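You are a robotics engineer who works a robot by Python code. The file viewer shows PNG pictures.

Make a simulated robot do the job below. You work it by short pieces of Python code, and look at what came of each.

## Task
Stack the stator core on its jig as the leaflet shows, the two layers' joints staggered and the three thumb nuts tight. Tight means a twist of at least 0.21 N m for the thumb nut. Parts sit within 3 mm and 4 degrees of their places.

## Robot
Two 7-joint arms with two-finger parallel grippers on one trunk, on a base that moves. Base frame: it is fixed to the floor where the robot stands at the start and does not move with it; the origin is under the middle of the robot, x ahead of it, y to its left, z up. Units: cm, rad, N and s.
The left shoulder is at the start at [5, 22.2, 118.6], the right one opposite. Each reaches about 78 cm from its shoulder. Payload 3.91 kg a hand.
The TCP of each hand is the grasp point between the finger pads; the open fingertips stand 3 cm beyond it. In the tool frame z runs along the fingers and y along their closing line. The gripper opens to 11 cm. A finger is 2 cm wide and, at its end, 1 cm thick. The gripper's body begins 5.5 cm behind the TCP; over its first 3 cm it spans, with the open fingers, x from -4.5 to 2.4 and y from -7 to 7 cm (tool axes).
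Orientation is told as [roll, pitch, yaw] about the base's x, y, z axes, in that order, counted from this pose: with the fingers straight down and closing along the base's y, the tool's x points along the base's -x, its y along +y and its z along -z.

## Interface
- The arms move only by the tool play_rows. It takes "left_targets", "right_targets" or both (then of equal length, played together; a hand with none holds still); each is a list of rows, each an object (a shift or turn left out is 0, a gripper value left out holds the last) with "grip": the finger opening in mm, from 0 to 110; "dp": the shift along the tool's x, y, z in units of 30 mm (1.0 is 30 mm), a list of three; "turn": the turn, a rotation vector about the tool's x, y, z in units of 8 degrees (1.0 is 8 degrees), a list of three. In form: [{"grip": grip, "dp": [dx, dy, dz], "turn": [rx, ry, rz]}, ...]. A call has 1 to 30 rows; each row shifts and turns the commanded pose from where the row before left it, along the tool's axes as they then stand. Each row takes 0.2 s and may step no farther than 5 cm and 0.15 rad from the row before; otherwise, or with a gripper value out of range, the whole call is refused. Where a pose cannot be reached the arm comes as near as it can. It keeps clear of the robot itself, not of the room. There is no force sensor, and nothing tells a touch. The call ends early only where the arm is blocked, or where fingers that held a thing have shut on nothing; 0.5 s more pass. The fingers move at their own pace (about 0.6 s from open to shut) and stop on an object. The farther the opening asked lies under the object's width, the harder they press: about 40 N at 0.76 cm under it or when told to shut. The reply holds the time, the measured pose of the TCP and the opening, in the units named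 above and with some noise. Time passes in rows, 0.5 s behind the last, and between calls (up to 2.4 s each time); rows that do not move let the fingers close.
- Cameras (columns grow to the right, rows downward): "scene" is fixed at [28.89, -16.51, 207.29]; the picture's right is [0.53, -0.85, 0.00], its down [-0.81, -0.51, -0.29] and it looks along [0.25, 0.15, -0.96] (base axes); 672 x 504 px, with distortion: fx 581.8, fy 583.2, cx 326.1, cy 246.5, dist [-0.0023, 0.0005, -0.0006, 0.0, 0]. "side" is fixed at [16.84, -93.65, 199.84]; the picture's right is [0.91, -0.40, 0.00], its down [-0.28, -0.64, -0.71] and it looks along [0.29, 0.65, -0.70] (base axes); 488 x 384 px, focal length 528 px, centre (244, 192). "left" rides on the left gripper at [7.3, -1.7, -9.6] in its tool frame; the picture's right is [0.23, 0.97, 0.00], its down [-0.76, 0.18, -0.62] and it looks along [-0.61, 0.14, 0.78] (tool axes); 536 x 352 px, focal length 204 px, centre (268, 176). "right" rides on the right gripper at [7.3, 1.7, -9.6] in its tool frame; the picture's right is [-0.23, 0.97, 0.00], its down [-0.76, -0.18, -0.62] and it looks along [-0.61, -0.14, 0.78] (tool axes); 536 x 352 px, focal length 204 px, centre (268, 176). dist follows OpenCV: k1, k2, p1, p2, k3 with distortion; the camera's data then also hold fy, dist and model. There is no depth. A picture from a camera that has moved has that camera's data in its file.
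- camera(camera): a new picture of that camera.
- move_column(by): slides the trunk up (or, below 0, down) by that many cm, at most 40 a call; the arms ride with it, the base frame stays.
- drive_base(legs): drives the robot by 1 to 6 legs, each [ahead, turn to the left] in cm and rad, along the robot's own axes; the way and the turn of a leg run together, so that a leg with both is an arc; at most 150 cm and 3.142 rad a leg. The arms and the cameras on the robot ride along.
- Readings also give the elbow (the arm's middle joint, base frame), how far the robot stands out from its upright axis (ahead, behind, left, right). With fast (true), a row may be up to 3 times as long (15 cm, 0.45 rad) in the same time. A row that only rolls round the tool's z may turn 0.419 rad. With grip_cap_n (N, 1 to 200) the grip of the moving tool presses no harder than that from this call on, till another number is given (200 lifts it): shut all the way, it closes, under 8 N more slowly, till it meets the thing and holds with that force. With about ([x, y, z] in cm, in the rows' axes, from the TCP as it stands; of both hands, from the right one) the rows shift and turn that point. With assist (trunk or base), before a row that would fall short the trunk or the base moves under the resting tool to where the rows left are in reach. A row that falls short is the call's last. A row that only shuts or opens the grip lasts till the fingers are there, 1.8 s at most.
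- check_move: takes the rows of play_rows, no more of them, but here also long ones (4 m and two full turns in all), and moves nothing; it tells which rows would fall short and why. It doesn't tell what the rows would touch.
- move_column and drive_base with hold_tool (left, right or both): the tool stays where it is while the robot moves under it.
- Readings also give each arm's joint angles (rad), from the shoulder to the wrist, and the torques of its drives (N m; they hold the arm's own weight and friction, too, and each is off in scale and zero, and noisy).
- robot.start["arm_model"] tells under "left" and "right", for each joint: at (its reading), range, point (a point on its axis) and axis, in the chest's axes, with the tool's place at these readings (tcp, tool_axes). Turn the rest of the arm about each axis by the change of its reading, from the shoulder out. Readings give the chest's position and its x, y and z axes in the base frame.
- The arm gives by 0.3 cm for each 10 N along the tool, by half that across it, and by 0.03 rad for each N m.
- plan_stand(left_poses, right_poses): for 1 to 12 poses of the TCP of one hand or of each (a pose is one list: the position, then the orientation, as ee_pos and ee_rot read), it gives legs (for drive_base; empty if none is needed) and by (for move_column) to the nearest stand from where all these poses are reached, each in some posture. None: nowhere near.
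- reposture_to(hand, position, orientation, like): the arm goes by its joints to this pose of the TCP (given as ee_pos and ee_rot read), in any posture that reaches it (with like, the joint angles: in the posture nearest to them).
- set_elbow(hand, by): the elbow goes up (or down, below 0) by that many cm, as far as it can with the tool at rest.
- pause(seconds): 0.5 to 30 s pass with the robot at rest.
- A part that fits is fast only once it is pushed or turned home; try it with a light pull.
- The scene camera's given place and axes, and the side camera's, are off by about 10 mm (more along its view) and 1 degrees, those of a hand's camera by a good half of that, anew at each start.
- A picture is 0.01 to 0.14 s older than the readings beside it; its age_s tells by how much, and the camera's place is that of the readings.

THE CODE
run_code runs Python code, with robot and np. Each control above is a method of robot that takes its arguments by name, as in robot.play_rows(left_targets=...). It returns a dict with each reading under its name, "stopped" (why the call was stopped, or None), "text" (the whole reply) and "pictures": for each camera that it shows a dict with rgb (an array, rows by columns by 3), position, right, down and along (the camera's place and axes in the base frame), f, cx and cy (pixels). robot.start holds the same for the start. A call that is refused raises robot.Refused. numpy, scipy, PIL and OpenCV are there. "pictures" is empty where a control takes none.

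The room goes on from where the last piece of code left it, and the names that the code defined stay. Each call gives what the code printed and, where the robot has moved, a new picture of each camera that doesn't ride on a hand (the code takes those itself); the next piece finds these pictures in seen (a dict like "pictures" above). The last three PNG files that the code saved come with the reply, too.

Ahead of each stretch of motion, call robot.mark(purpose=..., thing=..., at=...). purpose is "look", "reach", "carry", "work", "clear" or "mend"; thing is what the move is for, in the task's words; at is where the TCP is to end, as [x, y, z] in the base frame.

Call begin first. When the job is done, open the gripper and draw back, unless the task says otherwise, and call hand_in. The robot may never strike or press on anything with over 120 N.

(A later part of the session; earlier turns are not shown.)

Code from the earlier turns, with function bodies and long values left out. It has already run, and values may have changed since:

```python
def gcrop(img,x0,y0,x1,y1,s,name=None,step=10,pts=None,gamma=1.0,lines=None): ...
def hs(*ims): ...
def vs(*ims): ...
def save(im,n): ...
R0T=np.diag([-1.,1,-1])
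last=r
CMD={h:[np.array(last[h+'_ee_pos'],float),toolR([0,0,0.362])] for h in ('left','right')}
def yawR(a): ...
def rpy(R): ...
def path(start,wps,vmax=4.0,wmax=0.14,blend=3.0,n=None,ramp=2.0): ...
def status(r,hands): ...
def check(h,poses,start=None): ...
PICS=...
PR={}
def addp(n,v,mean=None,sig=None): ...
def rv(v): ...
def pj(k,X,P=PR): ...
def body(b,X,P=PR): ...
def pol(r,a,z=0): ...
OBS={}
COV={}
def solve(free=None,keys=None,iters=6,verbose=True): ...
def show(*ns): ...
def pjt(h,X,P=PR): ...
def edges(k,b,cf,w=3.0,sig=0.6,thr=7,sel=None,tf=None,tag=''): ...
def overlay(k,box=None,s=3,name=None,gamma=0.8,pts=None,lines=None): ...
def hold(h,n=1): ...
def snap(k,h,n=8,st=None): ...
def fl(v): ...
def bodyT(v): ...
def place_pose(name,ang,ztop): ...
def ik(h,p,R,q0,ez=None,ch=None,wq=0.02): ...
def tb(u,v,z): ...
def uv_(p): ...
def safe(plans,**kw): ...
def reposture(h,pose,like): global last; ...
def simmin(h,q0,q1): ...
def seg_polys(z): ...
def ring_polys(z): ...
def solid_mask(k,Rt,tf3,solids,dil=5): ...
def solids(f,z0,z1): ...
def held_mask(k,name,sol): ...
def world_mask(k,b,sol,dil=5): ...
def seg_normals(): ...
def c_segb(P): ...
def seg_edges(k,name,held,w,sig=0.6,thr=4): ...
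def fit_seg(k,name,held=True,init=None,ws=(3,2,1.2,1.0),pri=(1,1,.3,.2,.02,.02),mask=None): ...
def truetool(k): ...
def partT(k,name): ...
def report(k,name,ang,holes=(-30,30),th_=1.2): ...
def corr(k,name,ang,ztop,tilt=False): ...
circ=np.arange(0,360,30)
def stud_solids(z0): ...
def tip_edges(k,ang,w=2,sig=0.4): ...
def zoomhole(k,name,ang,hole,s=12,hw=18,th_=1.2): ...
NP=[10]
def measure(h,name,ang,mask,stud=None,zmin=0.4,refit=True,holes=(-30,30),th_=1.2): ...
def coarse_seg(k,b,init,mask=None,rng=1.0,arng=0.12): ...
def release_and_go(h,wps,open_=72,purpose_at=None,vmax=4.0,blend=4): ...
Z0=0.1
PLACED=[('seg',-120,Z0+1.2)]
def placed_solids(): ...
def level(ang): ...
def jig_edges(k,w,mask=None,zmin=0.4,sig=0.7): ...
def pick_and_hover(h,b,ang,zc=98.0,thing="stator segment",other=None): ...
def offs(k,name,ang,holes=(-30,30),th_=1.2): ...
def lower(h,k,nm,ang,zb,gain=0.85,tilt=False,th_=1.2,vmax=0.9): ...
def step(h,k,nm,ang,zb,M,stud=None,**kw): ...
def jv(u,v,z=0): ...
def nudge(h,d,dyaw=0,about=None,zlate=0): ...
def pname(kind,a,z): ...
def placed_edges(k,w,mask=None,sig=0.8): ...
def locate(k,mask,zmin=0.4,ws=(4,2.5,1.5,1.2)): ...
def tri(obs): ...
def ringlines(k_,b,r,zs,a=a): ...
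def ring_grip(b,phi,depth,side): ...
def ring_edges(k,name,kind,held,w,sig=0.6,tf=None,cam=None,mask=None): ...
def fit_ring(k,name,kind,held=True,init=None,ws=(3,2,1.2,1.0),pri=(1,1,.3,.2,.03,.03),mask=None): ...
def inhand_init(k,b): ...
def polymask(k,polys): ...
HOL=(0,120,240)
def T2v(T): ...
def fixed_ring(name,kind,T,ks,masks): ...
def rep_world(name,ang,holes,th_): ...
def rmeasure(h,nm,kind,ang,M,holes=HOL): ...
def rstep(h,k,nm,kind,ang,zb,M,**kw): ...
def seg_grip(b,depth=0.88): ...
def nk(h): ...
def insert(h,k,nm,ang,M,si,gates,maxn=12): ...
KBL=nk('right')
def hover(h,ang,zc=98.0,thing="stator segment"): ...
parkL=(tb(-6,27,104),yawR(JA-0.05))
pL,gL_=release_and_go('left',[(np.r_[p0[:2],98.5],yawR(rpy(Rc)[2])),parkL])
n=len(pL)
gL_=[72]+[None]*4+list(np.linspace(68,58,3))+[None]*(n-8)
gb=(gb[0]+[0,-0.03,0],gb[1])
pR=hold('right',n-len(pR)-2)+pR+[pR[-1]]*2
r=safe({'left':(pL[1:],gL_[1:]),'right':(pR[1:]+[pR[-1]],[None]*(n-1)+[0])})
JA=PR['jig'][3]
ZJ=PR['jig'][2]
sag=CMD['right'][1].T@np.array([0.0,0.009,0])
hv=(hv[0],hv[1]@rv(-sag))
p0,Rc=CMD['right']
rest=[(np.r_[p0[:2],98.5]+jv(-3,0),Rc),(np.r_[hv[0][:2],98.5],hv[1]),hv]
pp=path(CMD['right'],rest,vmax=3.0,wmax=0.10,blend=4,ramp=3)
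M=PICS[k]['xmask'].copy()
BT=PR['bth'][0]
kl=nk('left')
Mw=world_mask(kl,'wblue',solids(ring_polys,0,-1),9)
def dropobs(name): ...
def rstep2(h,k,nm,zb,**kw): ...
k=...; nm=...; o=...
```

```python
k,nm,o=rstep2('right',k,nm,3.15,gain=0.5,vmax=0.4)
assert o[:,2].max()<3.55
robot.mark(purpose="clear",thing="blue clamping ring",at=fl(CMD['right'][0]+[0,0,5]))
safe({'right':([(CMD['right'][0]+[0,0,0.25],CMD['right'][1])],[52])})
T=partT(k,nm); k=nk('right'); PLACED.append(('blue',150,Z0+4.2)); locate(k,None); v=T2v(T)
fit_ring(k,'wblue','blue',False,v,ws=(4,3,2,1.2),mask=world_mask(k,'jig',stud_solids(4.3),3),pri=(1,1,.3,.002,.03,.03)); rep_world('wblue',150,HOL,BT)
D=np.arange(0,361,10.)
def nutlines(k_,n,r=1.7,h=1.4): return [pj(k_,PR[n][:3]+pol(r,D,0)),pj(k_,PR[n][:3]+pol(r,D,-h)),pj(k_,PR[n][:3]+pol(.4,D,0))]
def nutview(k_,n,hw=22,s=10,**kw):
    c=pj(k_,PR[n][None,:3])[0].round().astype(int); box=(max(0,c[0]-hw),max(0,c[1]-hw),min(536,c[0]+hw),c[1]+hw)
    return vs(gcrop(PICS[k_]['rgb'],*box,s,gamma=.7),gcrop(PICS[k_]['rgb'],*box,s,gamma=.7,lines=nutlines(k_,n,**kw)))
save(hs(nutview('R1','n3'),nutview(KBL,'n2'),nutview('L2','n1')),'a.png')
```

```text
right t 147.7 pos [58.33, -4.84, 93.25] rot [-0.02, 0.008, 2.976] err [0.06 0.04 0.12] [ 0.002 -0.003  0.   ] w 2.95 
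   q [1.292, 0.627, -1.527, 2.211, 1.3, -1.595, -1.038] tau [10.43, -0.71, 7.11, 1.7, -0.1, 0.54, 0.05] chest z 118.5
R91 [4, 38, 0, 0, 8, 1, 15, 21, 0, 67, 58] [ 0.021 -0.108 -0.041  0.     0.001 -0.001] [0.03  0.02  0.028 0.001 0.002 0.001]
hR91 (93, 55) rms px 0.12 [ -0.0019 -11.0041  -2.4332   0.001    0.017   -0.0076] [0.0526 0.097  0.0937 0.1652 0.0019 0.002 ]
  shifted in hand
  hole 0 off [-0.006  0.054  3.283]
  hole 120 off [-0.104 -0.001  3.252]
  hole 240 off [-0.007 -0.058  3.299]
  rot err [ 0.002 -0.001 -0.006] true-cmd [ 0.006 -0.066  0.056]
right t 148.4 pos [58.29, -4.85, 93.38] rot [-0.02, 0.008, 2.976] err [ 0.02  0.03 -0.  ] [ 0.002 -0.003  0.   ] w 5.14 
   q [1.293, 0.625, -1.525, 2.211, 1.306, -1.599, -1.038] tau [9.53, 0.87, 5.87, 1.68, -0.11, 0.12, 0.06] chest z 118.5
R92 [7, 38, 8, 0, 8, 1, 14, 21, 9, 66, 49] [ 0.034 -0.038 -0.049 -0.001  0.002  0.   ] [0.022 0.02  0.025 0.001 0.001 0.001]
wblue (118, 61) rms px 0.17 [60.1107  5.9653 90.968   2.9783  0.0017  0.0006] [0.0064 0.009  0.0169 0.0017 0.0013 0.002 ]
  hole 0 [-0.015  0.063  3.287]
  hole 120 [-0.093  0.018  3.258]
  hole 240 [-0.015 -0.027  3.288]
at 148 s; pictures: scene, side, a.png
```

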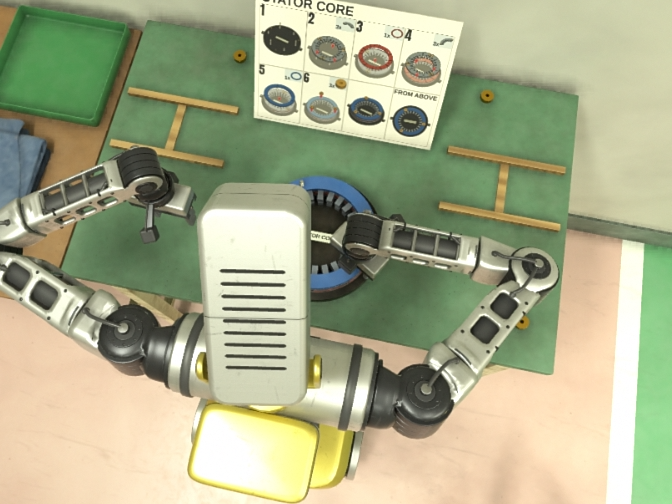

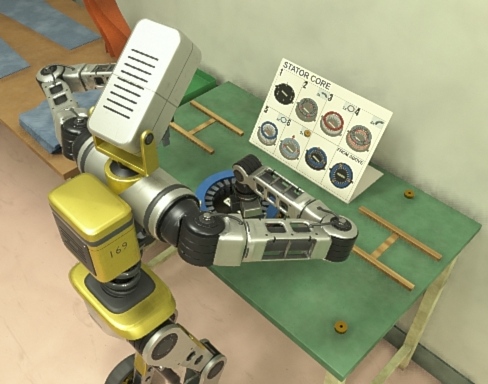

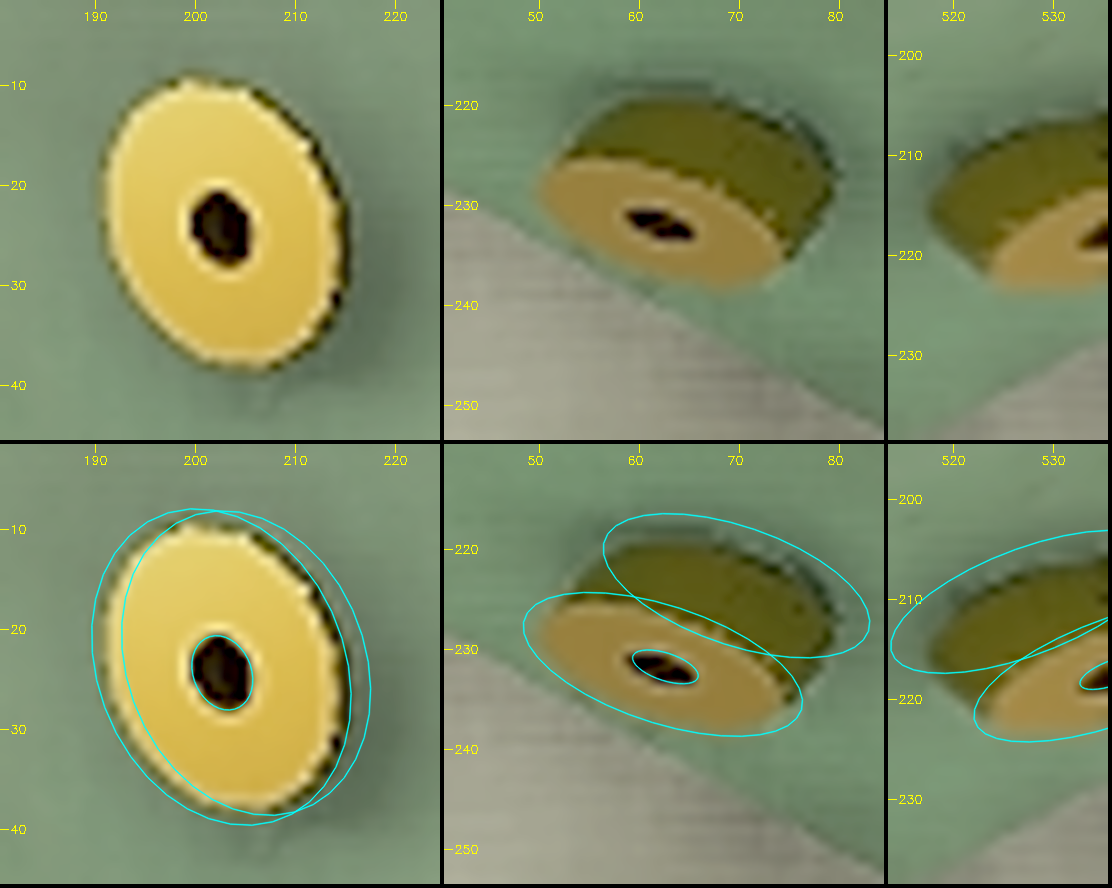

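```python
addp('nd',[1.55,0.38,1.0],None,[.1,.05,.2])
JA=PR['jig'][3]; JC=PR['jig'][:2].copy(); ZJ=PR['jig'][2]
def stud(ang): return body('jig',pol(PR['Rp'][0],ang,PR['tipd'][1]))[0]
def Y(deg): return yawR(JA+np.radians(deg))
gn=(PR['n3']+[0,0,2.05],Y(150)); p0,Rc=CMD['right']
pA=path(CMD['right'],[(np.r_[p0[:2],98.5],Y(150)),(np.r_[gn[0][:2],97],gn[1]),(gn[0]+[0,0,3.5],gn[1])],blend=4)
sp=stud(-90)+[0,0,1.5+2.05]
pB=path(gn,[(np.r_[gn[0][:2],98],gn[1]),(np.r_[sp[:2],98],Y(235)),(sp,Y(235))])
print(check('right',pA+[gn]+pB))
turn=[(sp,Y(235-a)) for a in range(20,321,20)]
print(check('right',pA[::3]+[gn]+pB[::3]+turn))
for y_ in (235,245): print(ik('right',sp,Y(y_),[1.3,.6,-1.5,2,1.4,-1.6,-2.6],113))
robot.mark(purpose="reach",thing="thumb nut",at=fl(gn[0]))
safe({'right':(pA,None)})
DN=np.arange(0,360,10.); DH=np.arange(0,360,20.)
def c_nut(P): return np.vstack([pol(P['nd'][0],DN),pol(P['nd'][1],DH)]),np.vstack([pol(1,DN+90),pol(1,DH+90)])
def nut_world(k,n,w): 
    PICS[k].pop('xmask',None); return edges(k,n,c_nut,w=w,tf=lambda X,P:pj(k,X+P[n][:3],P),sig=0.6)
k=nk('right'); addp('n3b',PR['n3'],None,[1,1,.1])
for w in(5,3,1.5): nut_world(k,'n3b',w); solve(['n3b','nd'],verbose=False)
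show('n3','n3b','nd'); overlay(k,(200,70,340,190),8,'a.png');
```

```text
every row is in reach
every row is in reach
(array([ 1.338,  0.638, -1.419,  2.034,  1.408, -1.663, -2.729]), np.float64(4.142993110292766e-06))
(array([ 1.338,  0.638, -1.419,  2.034,  1.408, -1.663, -2.904]), np.float64(8.568698553841718e-06))
right t 151.6 pos [67.68, -40.56, 92.0] rot [-0.003, 0.002, 2.984] err [ 0.14 -0.22  0.15] [ 0.003 -0.002  0.001] w 5.14 
   q [1.22, 1.787, -1.55, 2.07, 1.482, -1.25, -2.325] tau [2.9, 4.08, 6.37, 0.53, -0.08, 0.03, 0.11] chest z 118.48
n3 [ 67.5385 -40.3381  86.2951] +- [0.058 0.06  0.106]
n3b [ 67.6056 -40.3952  86.293 ] +- [0.044 0.024 0.099]
nd [1.5197 0.3926 1.    ] +- [0.013 0.012 0.2  ]
at 152 s; pictures: scene, side, a.png
```

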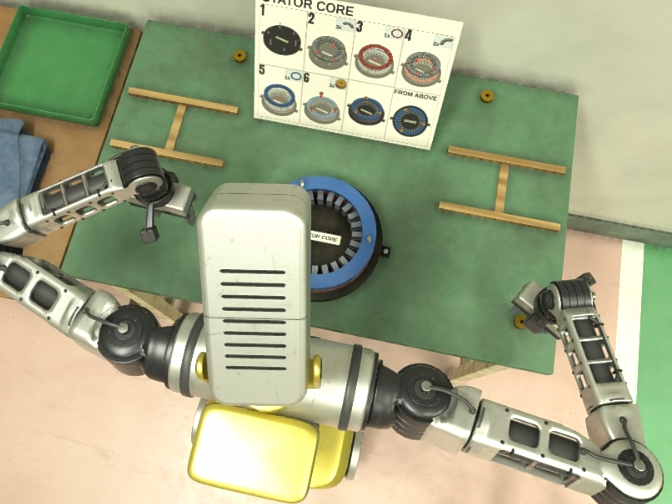

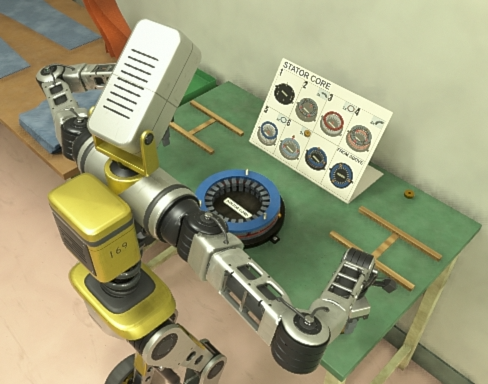

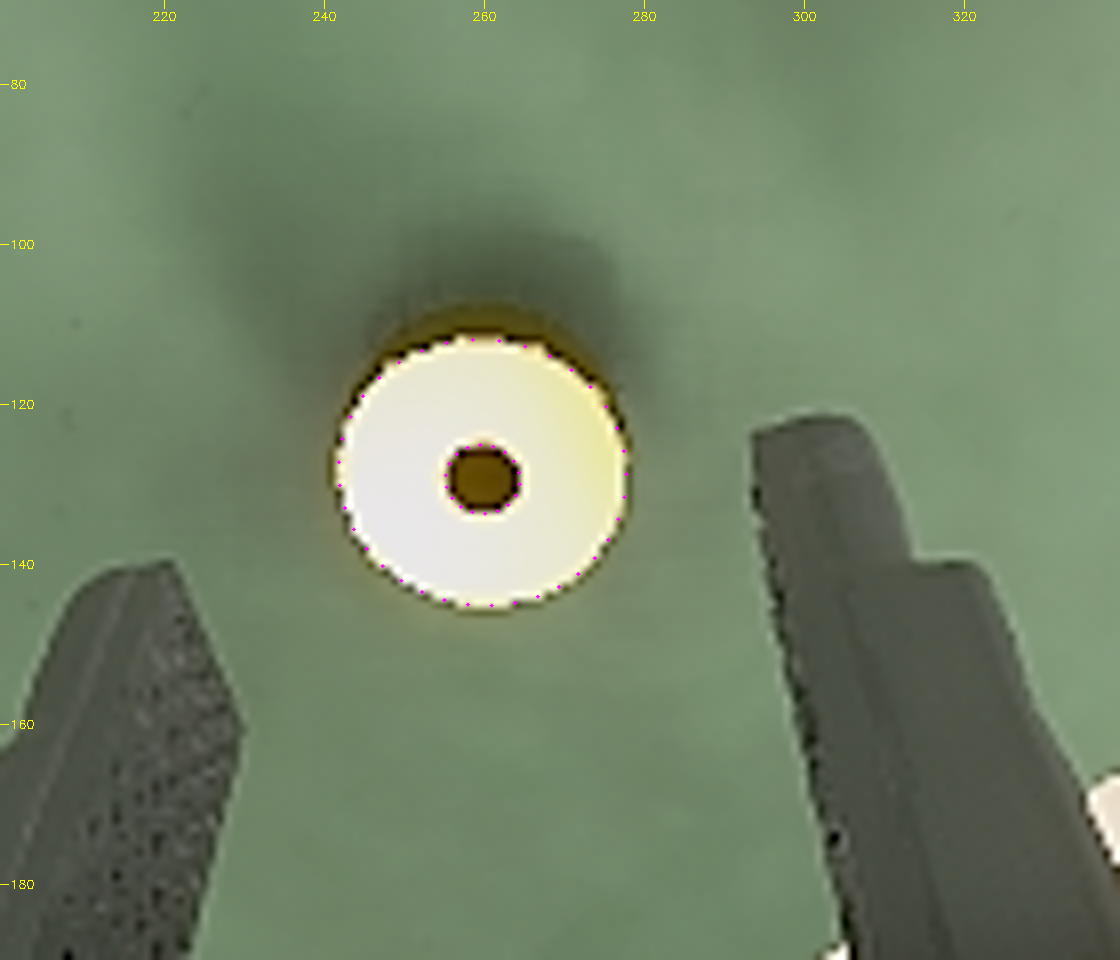

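```python
gn=((PR['n3']+PR['n3b'])/2+[0,0,2.05],Y(150))
pp=path(CMD['right'],[gn],vmax=2.0)
r=safe({'right':(pp+[pp[-1]]*2,[None]*(len(pp)+1)+[0])},grip_cap_n=15)
def fit_nut(k,name,init=None,ws=(5,3,1.5,1.2),pri=(1,1,.15,.001,.02,.02),mask=None):
    h=PICS[k]['cam']; PICS[k].pop('xmask',None)
    if init is not None: addp(name,init,None,pri)
    tf=lambda X,P:pjt(h,body(name,X,P)@R0T,P)
    if mask is not None: PICS[k]['xmask']=mask
    for w in ws: n=edges(k,name,c_nut,w=w,tf=tf,sig=0.5); solve([name],verbose=False)
    print(name,n,'rms',(0.5*np.sqrt(np.mean(OBS[(k,name,'e')](PR)**2))).round(2),PR[name],COV[name])
    PICS[k]['xmask']=held_mask(k,name,[np.vstack([pol(1.6,circ,0),pol(1.6,circ,-1.2)])])
k=nk('right'); nm='h'+k; fit_nut(k,nm,[0,0,-2.05,0,0,0]); M=PICS[k]['xmask'].copy(); overlay(k,(200,90,340,210),6,'b.png')
assert 2.8<r['right_grip_width']<3.3
sp=stud(-90)+[0,0,1.5-PR[nm][2]+0.45]-Y(238)@R0T@np.r_[PR[nm][:2],0]
robot.mark(purpose="carry",thing="thumb nut",at=fl(sp-[0,0,0.5]))
pB=path(CMD['right'],[(np.r_[gn[0][:2],97],gn[1]),(np.r_[sp[:2],98.3],Y(238)),(sp,Y(238))],blend=4,ramp=3,vmax=3.5)
safe({'right':(pB,None)})
def nut_off(k,nm,ang,hb=1.5):
    T=np.linalg.inv(bodyT(PR['jig']))@partT(k,nm); q=(T@[0,0,-hb,1])[:3]-pol(PR['Rp'][0],ang)[0]
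    print('  nut bottom off',q.round(3),'axis',T[:2,2].round(3),'true-cmd',(truetool(k)[0]-PICS[k]['cmd'][0]).round(3)); return q
def locate2(k,M):
    locate(k,M)
    for w in (2,1.2):
        ring_edges(k,'wblue','blue',False,w,sig=0.9,mask=(M if M is not None else 0)|world_mask(k,'jig',stud_solids(4.3)+NUTS,5)); solve(['n_'+k],verbose=False)
NUTS=[]
k=nk('right'); fit_nut(k,'h'+k,PR[nm]); nm='h'+k; locate2(k,M); q=nut_off(k,nm,-90)
overlay(k,(100,0,536,240),3.2,'a.png');
```

```text
right t 155.0 pos [67.66, -40.35, 88.43] rot [-0.003, 0.001, 2.986] err [0.09 0.02 0.09] [ 0.003 -0.001  0.003] w 2.91 
   q [1.159, 1.742, -1.613, 2.033, 1.426, -1.138, -2.3] tau [3.52, 4.53, 5.8, 0.27, 0.0, 0.06, 0.07] chest z 118.48
hR94 35 rms 0.2 [-0.037 -0.013 -2.095 -0.     0.003  0.008] [0.057 0.021 0.099 0.001 0.017 0.015]
right t 159.4 pos [64.27, -4.3, 96.92] rot [-0.004, 0.002, -1.762] err [0.18 0.04 0.08] [0.003 0.004 0.002] w 2.91 
   q [1.395, 0.641, -1.468, 2.03, 1.445, -1.628, -2.78] tau [11.71, 0.15, 6.73, 0.59, 0.05, -0.04, 0.08] chest z 118.51
hR95 35 rms 0.28 [-0.04  -0.012 -2.09  -0.     0.006  0.014] [0.058 0.021 0.1   0.001 0.017 0.015]
R95 [10, 21, 0, 0, 0, 11, 6, 0, 58, 38, 0] [-0.057 -0.089 -0.104 -0.001  0.     0.   ] [0.039 0.045 0.033 0.002 0.002 0.001]
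  nut bottom off [ 0.078 -0.004  6.479] axis [-0.013 -0.012] true-cmd [ 0.064 -0.009 -0.087]
at 159 s; pictures: scene, side, b.png, a.png
```

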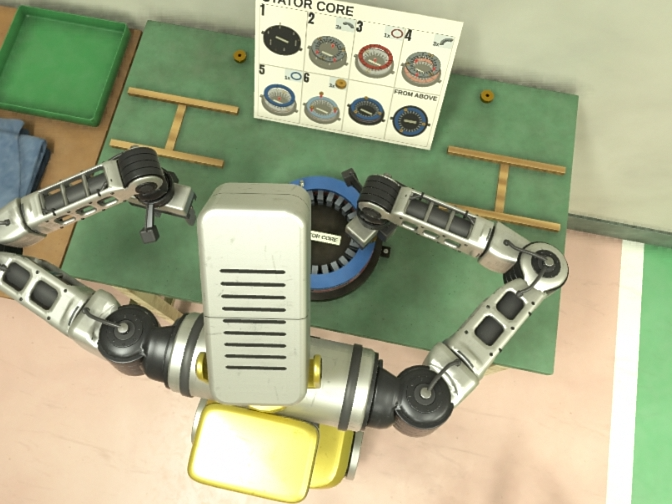

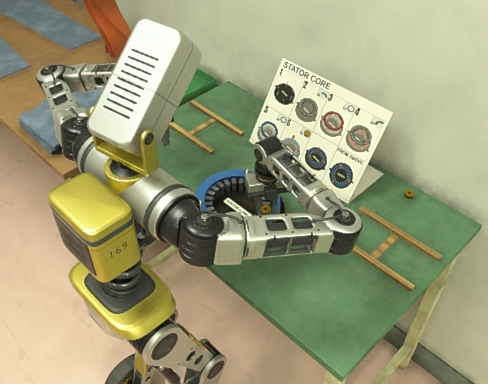

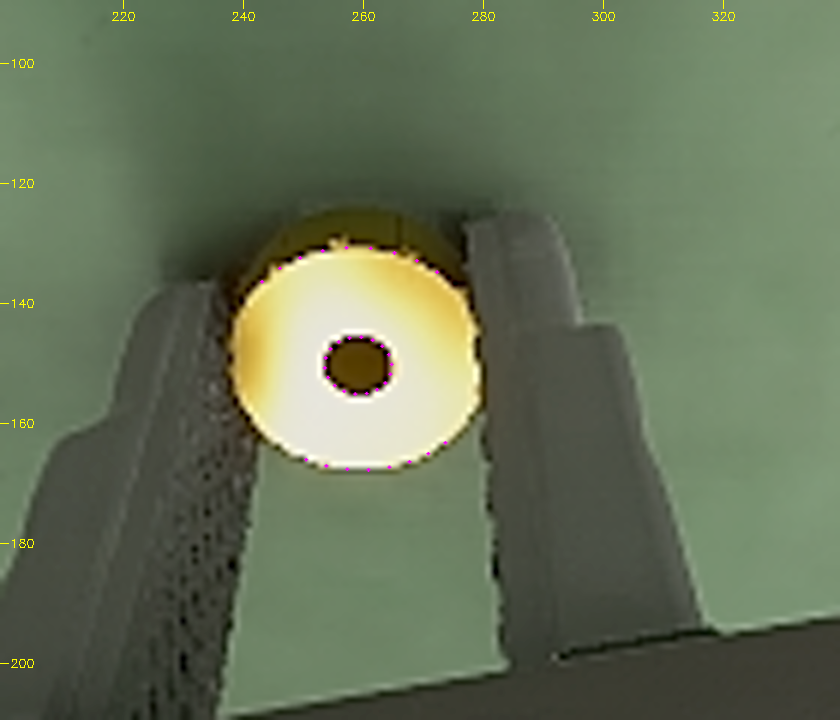

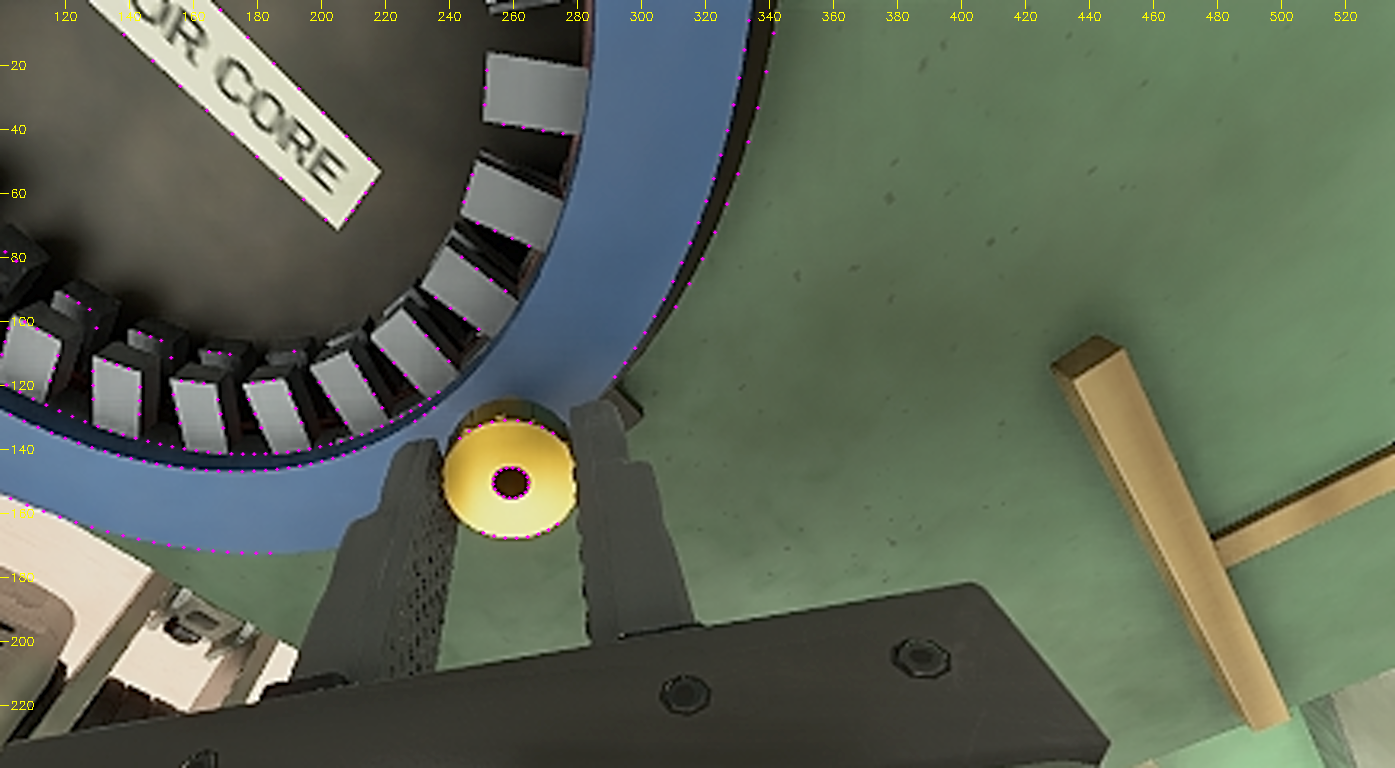

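```python
def sideview(ang,cam='side',hw=14,s=20,zs=(4.3,6.1),n=12):
    k_='V%d'%NP[0]; NP[0]+=1; snap(k_,cam,n)
    if cam in('left','right'): PR['n_'+k_][:]=0
    c=pj(k_,stud(ang)[None])[0].round().astype(int); W=PICS[k_]['rgb'].shape[1]
    if c[0]<-hw+3 or c[0]>W+hw-3 or c[1]<-hw+3: return np.zeros((10,10,3),np.uint8)
    box=(max(0,c[0]-hw),max(0,c[1]-hw),min(W,c[0]+hw),c[1]+hw)
    return gcrop(PICS[k_]['rgb'],*box,s,gamma=.7,pts=pj(k_,body('jig',pol(11,[ang]*len(zs),np.array(zs)))))
save(hs(sideview(-90,zs=(4.3,6.1,7.98)),sideview(-90,'left',hw=25,s=11,zs=(4.3,6.1,7.98))),'a.png')
```

```text
at 159 s; pictures: a.png
```

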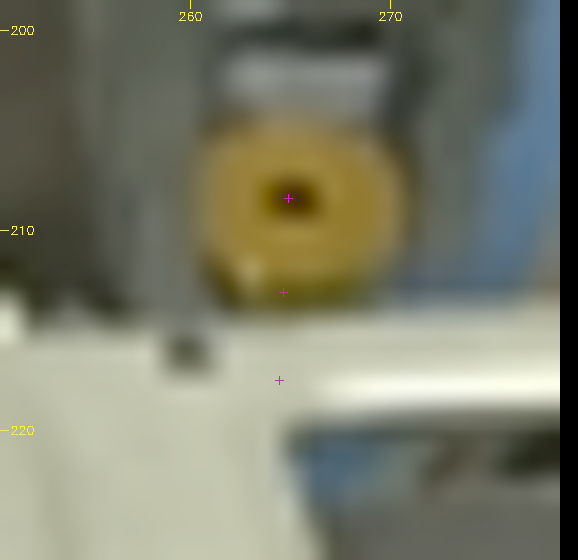

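```python
def nut_measure(h,nm,ang,M):
    k=nk(h); fit_nut(k,'h'+k,PR[nm]); nm='h'+k; locate2(k,M); q=nut_off(k,nm,ang); return k,nm,q
p,R=CMD['right']; d=jv(-0.7*q[0],-0.7*q[1],0)
safe({'right':([(p+d+[0,0,dz],R) for dz in(-0.15,-0.4,-0.62)],None)})
k,nm,q=nut_measure('right',nm,-90,M)
```

```text
right t 160.6 pos [64.16, -4.41, 96.18] rot [-0.004, 0.0, -1.762] err [ 0.13 -0.05 -0.04] [0.001 0.004 0.002] w 2.91 
   q [1.381, 0.642, -1.477, 2.03, 1.428, -1.618, -2.782] tau [11.69, 0.19, 5.99, 0.58, -0.01, -0.23, 0.13] chest z 118.51
hR98 35 rms 0.27 [-0.052 -0.009 -2.07  -0.     0.008  0.018] [0.058 0.021 0.101 0.001 0.016 0.015]
R98 [11, 20, 0, 0, 0, 15, 5, 0, 60, 37, 0] [-0.009 -0.011  0.002  0.001  0.001  0.   ] [0.037 0.043 0.032 0.002 0.002 0.001]
  nut bottom off [ 0.027 -0.037  5.865] axis [-0.015 -0.016] true-cmd [ 0.077 -0.059 -0.101]
at 161 s; pictures: scene, side
```

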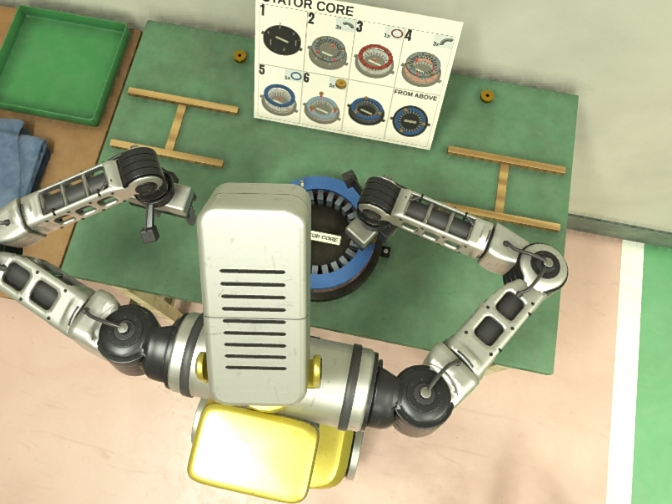

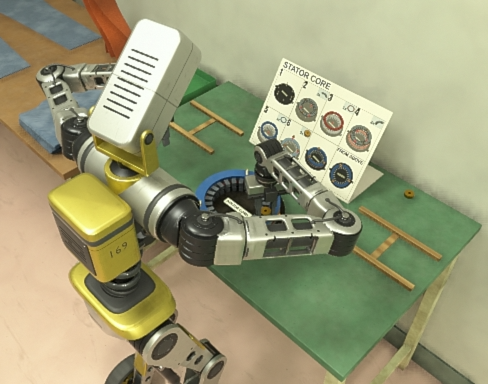

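```python
p,R=CMD['right']
safe({'right':([(p+jv(-0.5*q[0],-0.5*q[1],-0.22),R)],None)})
k,nm,q=nut_measure('right',nm,-90,M)
```

```text
right t 161.3 pos [64.18, -4.37, 95.86] rot [0.002, -0.003, -1.761] err [ 0.17 -0.02 -0.14] [-0.003 -0.001  0.003] w 2.91 
   q [1.379, 0.639, -1.482, 2.028, 1.421, -1.618, -2.78] tau [11.48, -0.15, 6.48, 0.73, -0.11, -0.11, 0.12] chest z 118.51
hR99 35 rms 0.27 [-0.065 -0.005 -2.047 -0.     0.01   0.021] [0.058 0.021 0.101 0.001 0.016 0.015]
R99 [9, 20, 0, 0, 0, 16, 5, 0, 58, 41, 0] [ 0.016  0.001  0.048 -0.     0.    -0.   ] [0.036 0.043 0.032 0.002 0.002 0.001]
  nut bottom off [ 0.063 -0.017  5.653] axis [-0.019 -0.01 ] true-cmd [ 0.1   -0.034 -0.115]
at 161 s; pictures: scene, side
```

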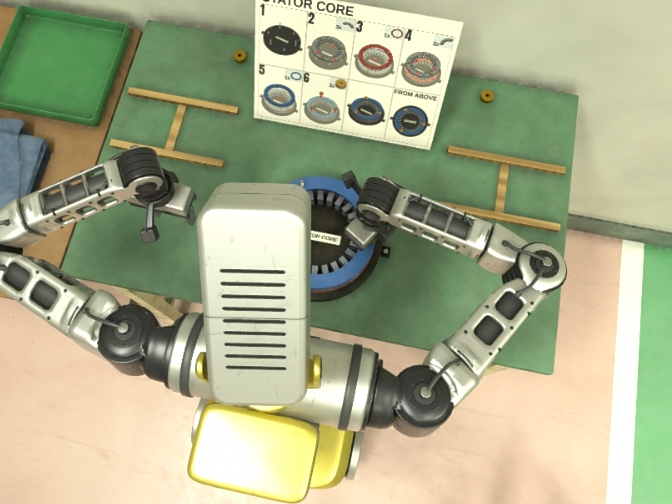

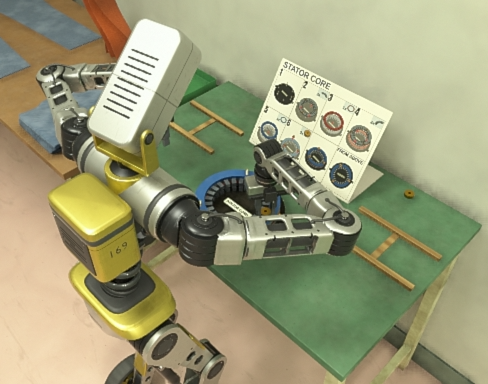

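```python
p,R=CMD['right']
safe({'right':([(p+jv(-0.5*q[0],-0.5*q[1],-0.25),R)],None)})
k,nm,q=nut_measure('right','hR94',-90,M)
save(hs(*[gcrop(PICS[k_]['rgb'],225,110,295,180,7,gamma=.7) for k_ in('R95','R99',k)]),'a.png')
```

```text
right t 161.9 pos [63.98, -4.27, 95.77] rot [0.002, -0.001, -1.761] err [-0.    0.08  0.02] [-0.001 -0.002  0.003] w 2.91 
   q [1.374, 0.641, -1.485, 2.03, 1.414, -1.614, -2.779] tau [10.91, -0.19, 6.24, 0.51, 0.04, -0.02, 0.03] chest z 118.51
hR100 35 rms 0.28 [-0.041 -0.01  -2.088 -0.     0.006  0.014] [0.058 0.021 0.101 0.001 0.017 0.015]
R100 [8, 20, 0, 0, 0, 11, 8, 0, 58, 41, 0] [ 0.143 -0.043 -0.04  -0.    -0.001 -0.   ] [0.036 0.042 0.031 0.002 0.002 0.001]
  nut bottom off [-0.004 -0.033  5.4  ] axis [-0.014 -0.007] true-cmd [ 0.088 -0.04  -0.076]
at 162 s; pictures: scene, side, a.png
```

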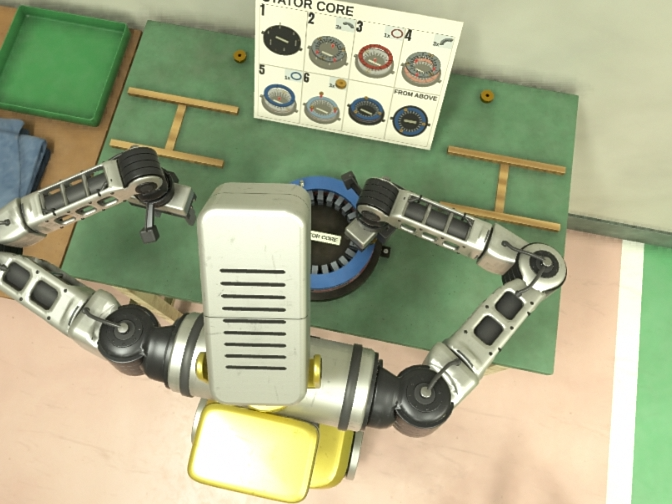

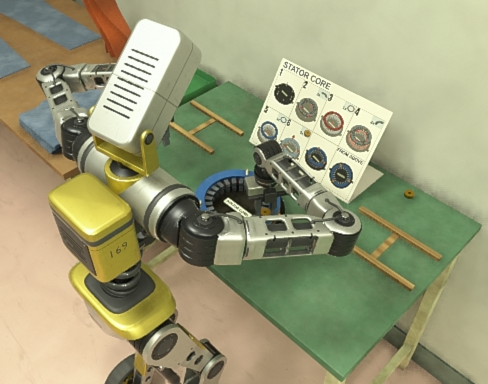

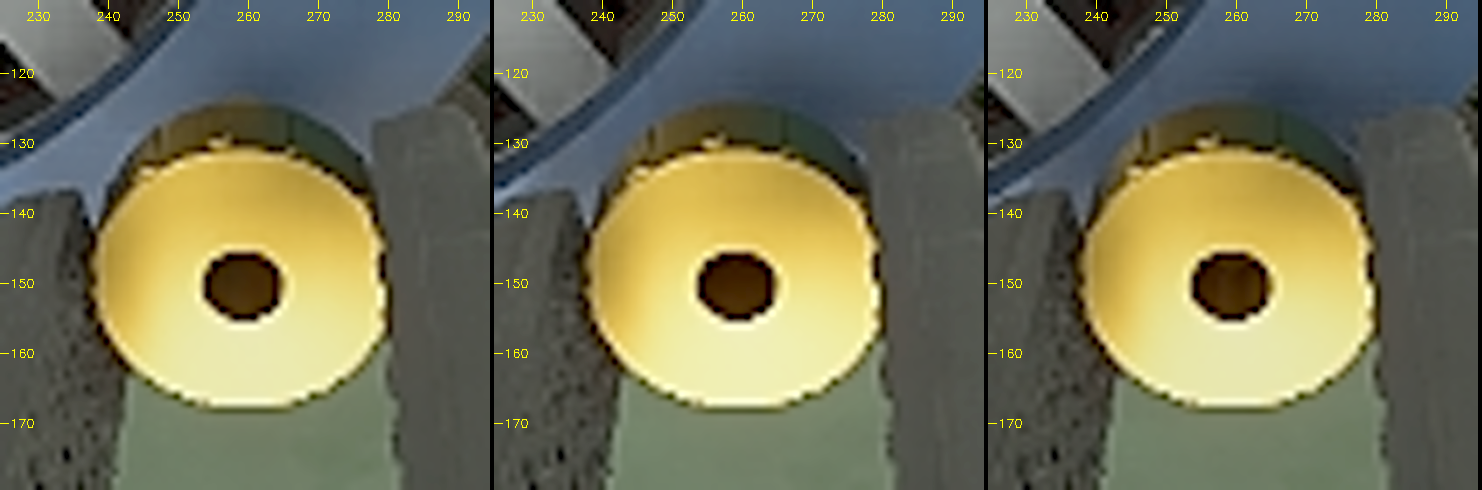

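```python
for i in range(4):
    p,R=CMD['right']; z0=q[2]
    safe({'right':([(p+jv(-0.4*q[0],-0.4*q[1],-0.25),R)],None)})
    k,nm,q=nut_measure('right','hR94',-90,M)
    if z0-q[2]<0.15 or q[2]<4.5: break
save(hs(*[gcrop(PICS[k_]['rgb'],225,110,295,180,7,gamma=.7) for k_ in('R100',k)]),'a.png')
```

```text
right t 162.6 pos [64.08, -4.4, 95.42] rot [0.002, -0.001, -1.761] err [ 0.1  -0.06 -0.08] [-0.001 -0.002  0.003] w 2.91 
   q [1.37, 0.639, -1.489, 2.028, 1.408, -1.611, -2.78] tau [11.0, 0.67, 6.37, 0.71, -0.04, 0.02, 0.07] chest z 118.51
hR101 35 rms 0.31 [-0.039 -0.012 -2.094 -0.     0.005  0.014] [0.058 0.021 0.101 0.001 0.017 0.015]
R101 [9, 20, 0, 0, 0, 13, 7, 0, 57, 41, 0] [ 0.06  -0.013  0.043 -0.001  0.    -0.   ] [0.035 0.041 0.031 0.002 0.002 0.001]
  nut bottom off [-0.01  -0.046  5.158] axis [-0.013 -0.007] true-cmd [ 0.094 -0.067 -0.064]
right t 163.3 pos [64.03, -4.36, 95.27] rot [0.002, -0.003, -1.761] err [ 0.05 -0.04  0.02] [-0.003 -0.001  0.003] w 2.91 
   q [1.367, 0.637, -1.492, 2.025, 1.403, -1.607, -2.78] tau [10.96, 0.97, 6.53, 0.64, 0.09, 0.02, 0.01] chest z 118.51
hR102 35 rms 0.39 [-0.025 -0.009 -2.12   0.    -0.002  0.016] [0.057 0.021 0.1   0.001 0.017 0.015]
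R102 [7, 20, 0, 0, 0, 14, 4, 0, 57, 41, 0] [ 0.047  0.012 -0.021  0.     0.    -0.001] [0.035 0.041 0.031 0.002 0.002 0.001]
  nut bottom off [-0.026  0.029  4.883] axis [-0.008 -0.013] true-cmd [ 0.064 -0.012 -0.062]
right t 163.8 pos [64.08, -4.21, 95.04] rot [0.002, -0.001, -1.761] err [0.09 0.12 0.04] [-0.001 -0.002  0.003] w 2.91 
   q [1.363, 0.637, -1.494, 2.023, 1.398, -1.604, -2.78] tau [9.52, 0.64, 5.4, 0.71, 0.05, 0.22, -0.02] chest z 118.52
hR103 35 rms 0.36 [-0.045 -0.04  -2.124 -0.     0.008  0.011] [0.058 0.022 0.101 0.001 0.017 0.015]
R103 [8, 20, 0, 0, 0, 15, 7, 0, 57, 41, 0] [ 0.03  -0.073  0.036 -0.001  0.001  0.   ] [0.034 0.04  0.031 0.002 0.002 0.001]
  nut bottom off [0.001 0.022 4.739] axis [-0.014 -0.003] true-cmd [ 0.091 -0.017  0.049]
at 164 s; pictures: scene, side, a.png
```

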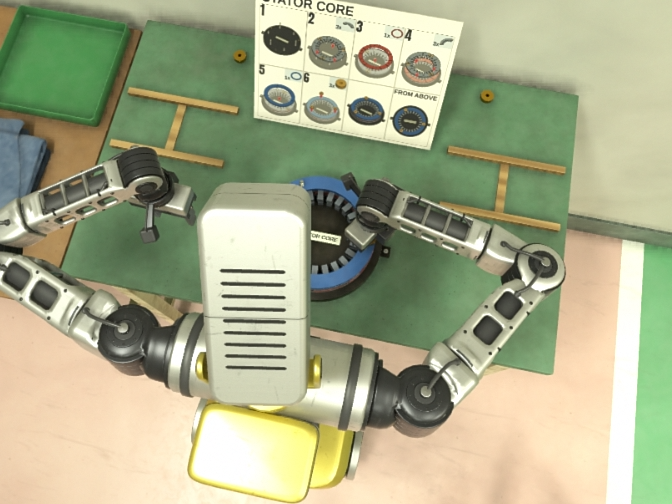

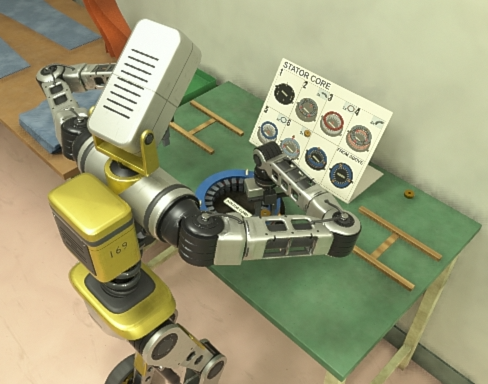

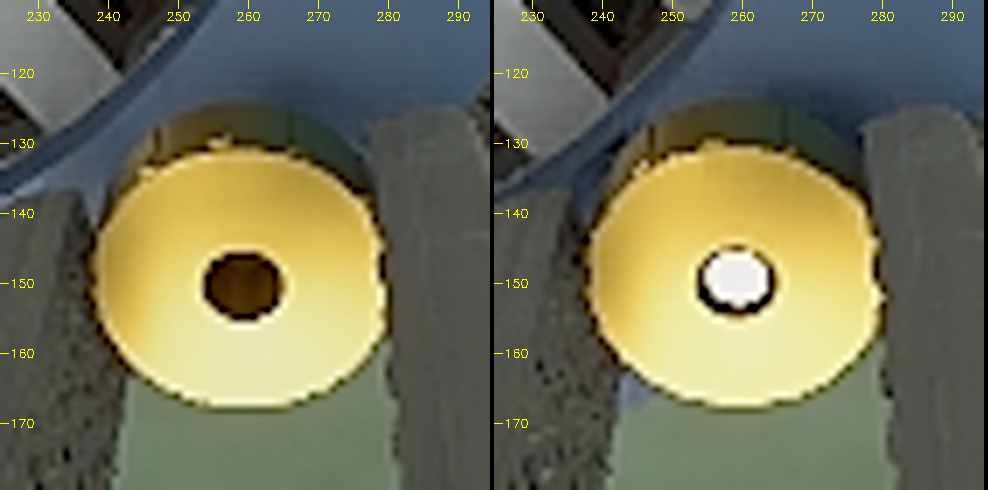

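```python
def roll(h,ang,dz=0,rate=0.41,grip=None,tail=0,tailgrip=None,**kw):
    """ang>0: clockwise seen from above"""
    global last
    n=1
    prof=lambda n:np.minimum(1,np.minimum(np.arange(n)+.5,n-np.arange(n)-.5)/1.0)
    while prof(n).sum()*rate<abs(ang): n+=1
    w=prof(n)/prof(n).sum(); rows=[]
    if grip is not None: rows.append({'grip':grip})
    for x in w:
        row={'turn':[0,0,float(ang*x/np.radians(8))]}
        if dz: row['dp']=[0,0,float(dz*x/3)]
        rows.append(row)
    if tailgrip is not None: rows+=[{'dp':[0,0,0]},{'grip':tailgrip}]
    t=robot.check_move(**{h+'_targets':rows})['text']; assert t.startswith('every'),t
    r=robot.play_rows(**{h+'_targets':rows},**kw); last=r
    p,R=CMD[h]; CMD[h]=[p+R[:,2]*dz,R@rv([0,0,ang])]; status(r,[h]); return r
robot.mark(purpose="work",thing="thumb nut",at=fl(CMD['right'][0]-[0,0,0.3]))
try: roll('right',5.6,dz=0.1)
except robot.Refused as e: print(e); roll('right',5.6)
k,nm,q=nut_measure('right','hR94',-90,M)
save(hs(*[gcrop(PICS[k_]['rgb'],225,110,295,180,7,gamma=.7) for k_ in('R103',k)]),'a.png')
```

```text
right t 167.2 pos [64.14, -4.29, 94.99] rot [0.004, -0.003, -1.084] err [0.15 0.04 0.09] [-0.001 -0.005 -0.003] w 2.93 
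   q [1.117, 0.597, -1.222, 2.026, 1.264, -1.801, 2.775] tau [9.0, 0.72, 4.94, 2.21, 0.32, -0.4, 0.12] chest z 118.54
hR104 35 rms 0.43 [ 0.009  0.011 -2.166 -0.    -0.003  0.02 ] [0.058 0.021 0.102 0.001 0.017 0.015]
R104 [0, 11, 0, 0, 0, 11, 0, 1, 24, 48, 0] [-0.129 -0.035 -0.052 -0.001  0.002  0.015] [0.044 0.041 0.025 0.002 0.002 0.001]
  nut bottom off [ 0.014 -0.018  4.568] axis [ 0.003 -0.019] true-cmd [ 0.105 -0.011  0.02 ]
at 167 s; pictures: scene, side, a.png
```

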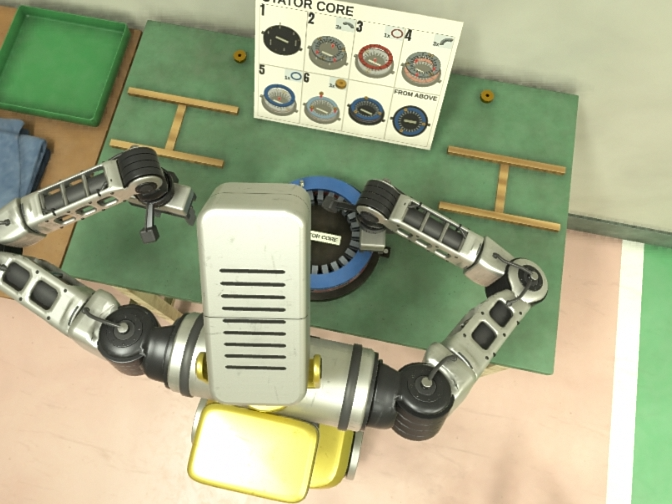

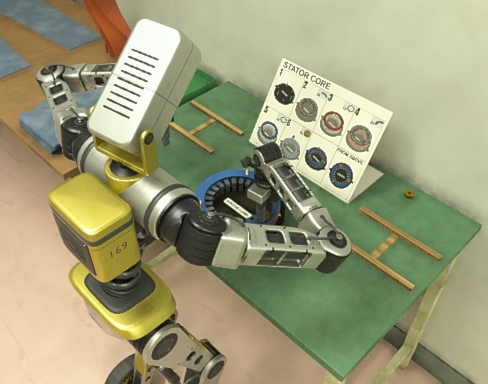

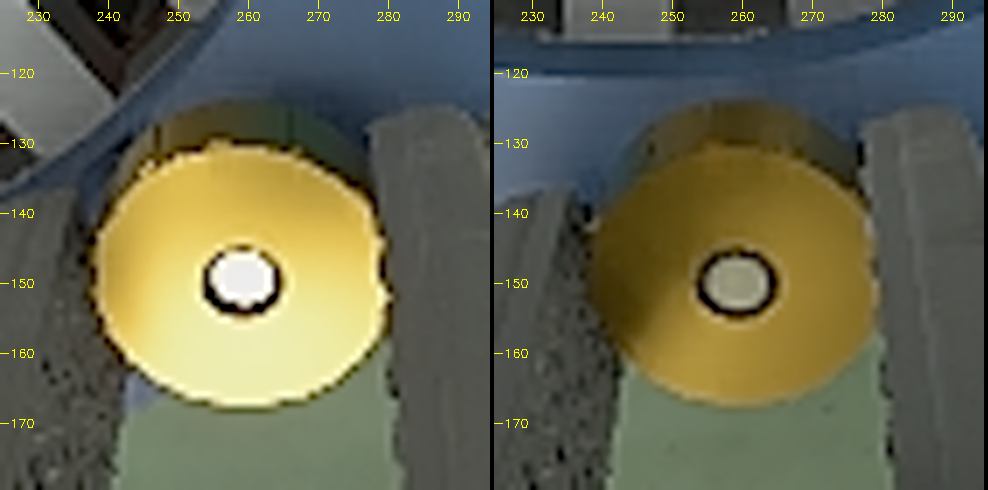

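```python
def stroke(h,ang=5.6,dz=0.11,back=None,**kw):
    roll(h,-(back or ang),grip=42,tailgrip=0,**kw); return roll(h,ang,dz=dz)
stroke('right'); kp=k
k,nm,q=nut_measure('right','hR94',-90,M); print(last['right_elbow'])
save(hs(*[gcrop(PICS[k_]['rgb'],225,110,295,180,7,gamma=.7) for k_ in(kp,k)]),'a.png')
```

```text
right t 172.8 pos [64.05, -4.34, 94.96] rot [-0.002, 0.0, -1.763] err [ 0.06 -0.01  0.06] [0.    0.002 0.001] w 2.87 
   q [1.421, 0.641, -1.566, 2.021, 1.428, -1.548, -2.773] tau [10.95, 0.57, 6.48, 0.79, 0.04, 0.03, 0.07] chest z 118.55
right t 176.3 pos [64.11, -4.22, 94.77] rot [0.001, -0.004, -1.088] err [ 0.12  0.11 -0.02] [-0.003 -0.003 -0.007] w 2.86 
   q [1.117, 0.595, -1.223, 2.023, 1.262, -1.801, 2.779] tau [9.31, 0.41, 4.7, 2.56, 0.52, 0.27, 0.02] chest z 118.48
hR105 35 rms 0.4 [ 0.041 -0.037 -2.194 -0.     0.003  0.013] [0.058 0.022 0.102 0.001 0.017 0.015]
R105 [0, 11, 0, 0, 0, 13, 0, 2, 24, 48, 0] [ 0.025 -0.023  0.006  0.     0.001  0.   ] [0.043 0.04  0.024 0.002 0.002 0.001]
  nut bottom off [-0.016 -0.042  4.364] axis [-0.003 -0.012] true-cmd [ 0.102  0.016 -0.047]
[65.46, -32.56, 107.96]
at 176 s; pictures: scene, side, a.png
```

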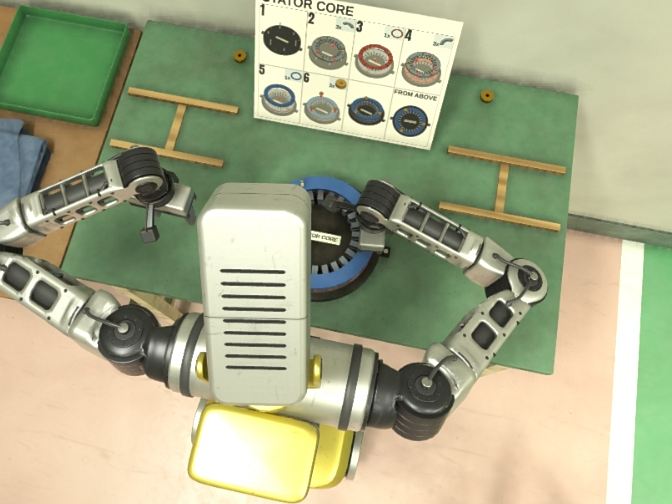

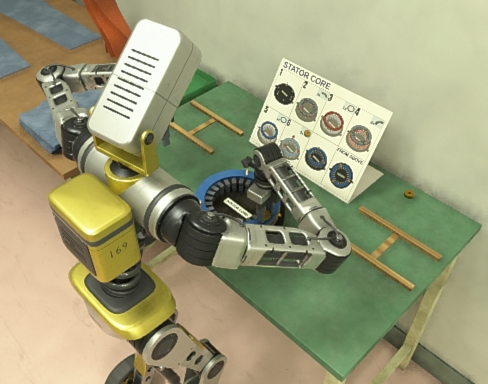

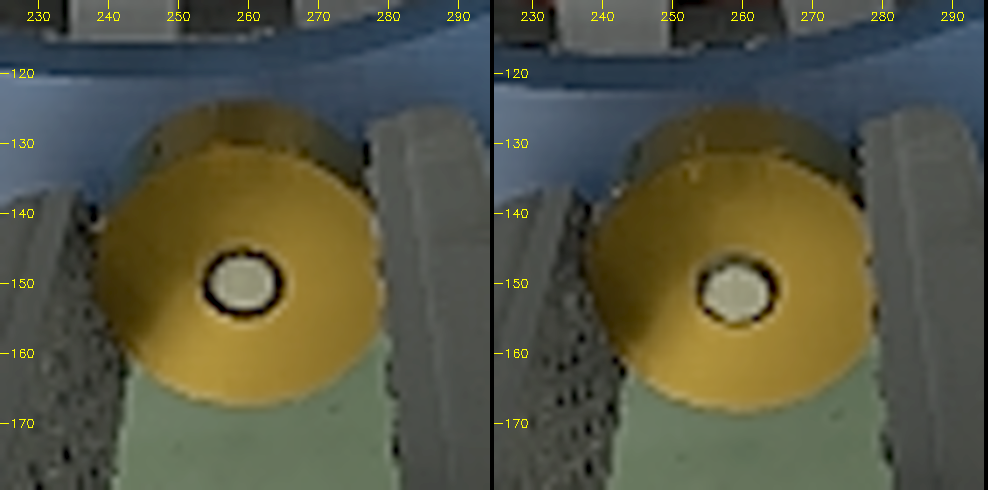

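```python
def chunks(h,n=3,ang=5.6,dz=0.1,tau0=0.06):
    done=0
    for i in range(n):
        r=roll(h,ang/n,dz=dz/n); done+=ang/n
        if abs(r[h+'_joint torques'][6]-tau0)>0.2 or r['stopped']: return done,True
    return done,False
roll('right',-5.6,grip=42,tailgrip=0); done,tight=chunks('right'); print(done,tight); kp=k
k,nm,q=nut_measure('right','hR94',-90,M)
save(hs(*[gcrop(PICS[k_]['rgb'],225,110,295,180,7,gamma=.7) for k_ in(kp,k)]),'a.png')
```

```text
right t 181.8 pos [64.11, -4.25, 94.74] rot [0.002, -0.001, -1.765] err [ 0.12  0.08 -0.05] [-0.001 -0.002 -0.001] w 2.77 
   q [1.426, 0.641, -1.574, 2.023, 1.428, -1.545, -2.77] tau [11.33, 0.12, 6.43, 0.54, -0.02, -0.02, 0.07] chest z 118.54
right t 183.7 pos [64.1, -4.24, 94.72] rot [0.001, -0.004, 2.653] err [ 0.11  0.09 -0.04] [0.001 0.004 0.001] w 2.75 
   q [1.339, 0.637, -1.475, 2.019, 1.388, -1.613, -0.92] tau [11.49, 0.32, 6.33, 0.93, 0.03, 0.0, 0.0] chest z 118.55
right t 185.4 pos [64.14, -4.23, 94.68] rot [0.0, 0.003, 0.782] err [ 0.15  0.1  -0.05] [-0.002  0.002 -0.004] w 2.75 
   q [1.243, 0.625, -1.374, 2.018, 1.333, -1.688, 0.935] tau [10.3, 0.28, 6.35, 1.22, -0.01, 0.01, 0.0] chest z 118.62
right t 187.1 pos [64.07, -4.28, 94.68] rot [-0.006, -0.003, -1.084] err [ 0.08  0.05 -0.01] [-0.005  0.004 -0.003] w 2.75 
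   q [1.122, 0.597, -1.236, 2.016, 1.265, -1.792, 2.772] tau [10.69, 0.71, 5.79, 1.63, 0.12, 0.19, 0.1] chest z 118.62
5.6 False
hR106 31 rms 0.39 [ 0.042  0.004 -2.152 -0.     0.002  0.016] [0.06  0.022 0.104 0.001 0.017 0.015]
R106 [0, 11, 0, 0, 0, 16, 0, 2, 24, 47, 0] [ 0.019 -0.021 -0.086 -0.001 -0.     0.004] [0.042 0.04  0.023 0.002 0.002 0.001]
  nut bottom off [ 0.02  -0.072  4.248] axis [ 0.003 -0.012] true-cmd [ 0.127 -0.007 -0.104]
at 187 s; pictures: scene, side, a.png
```

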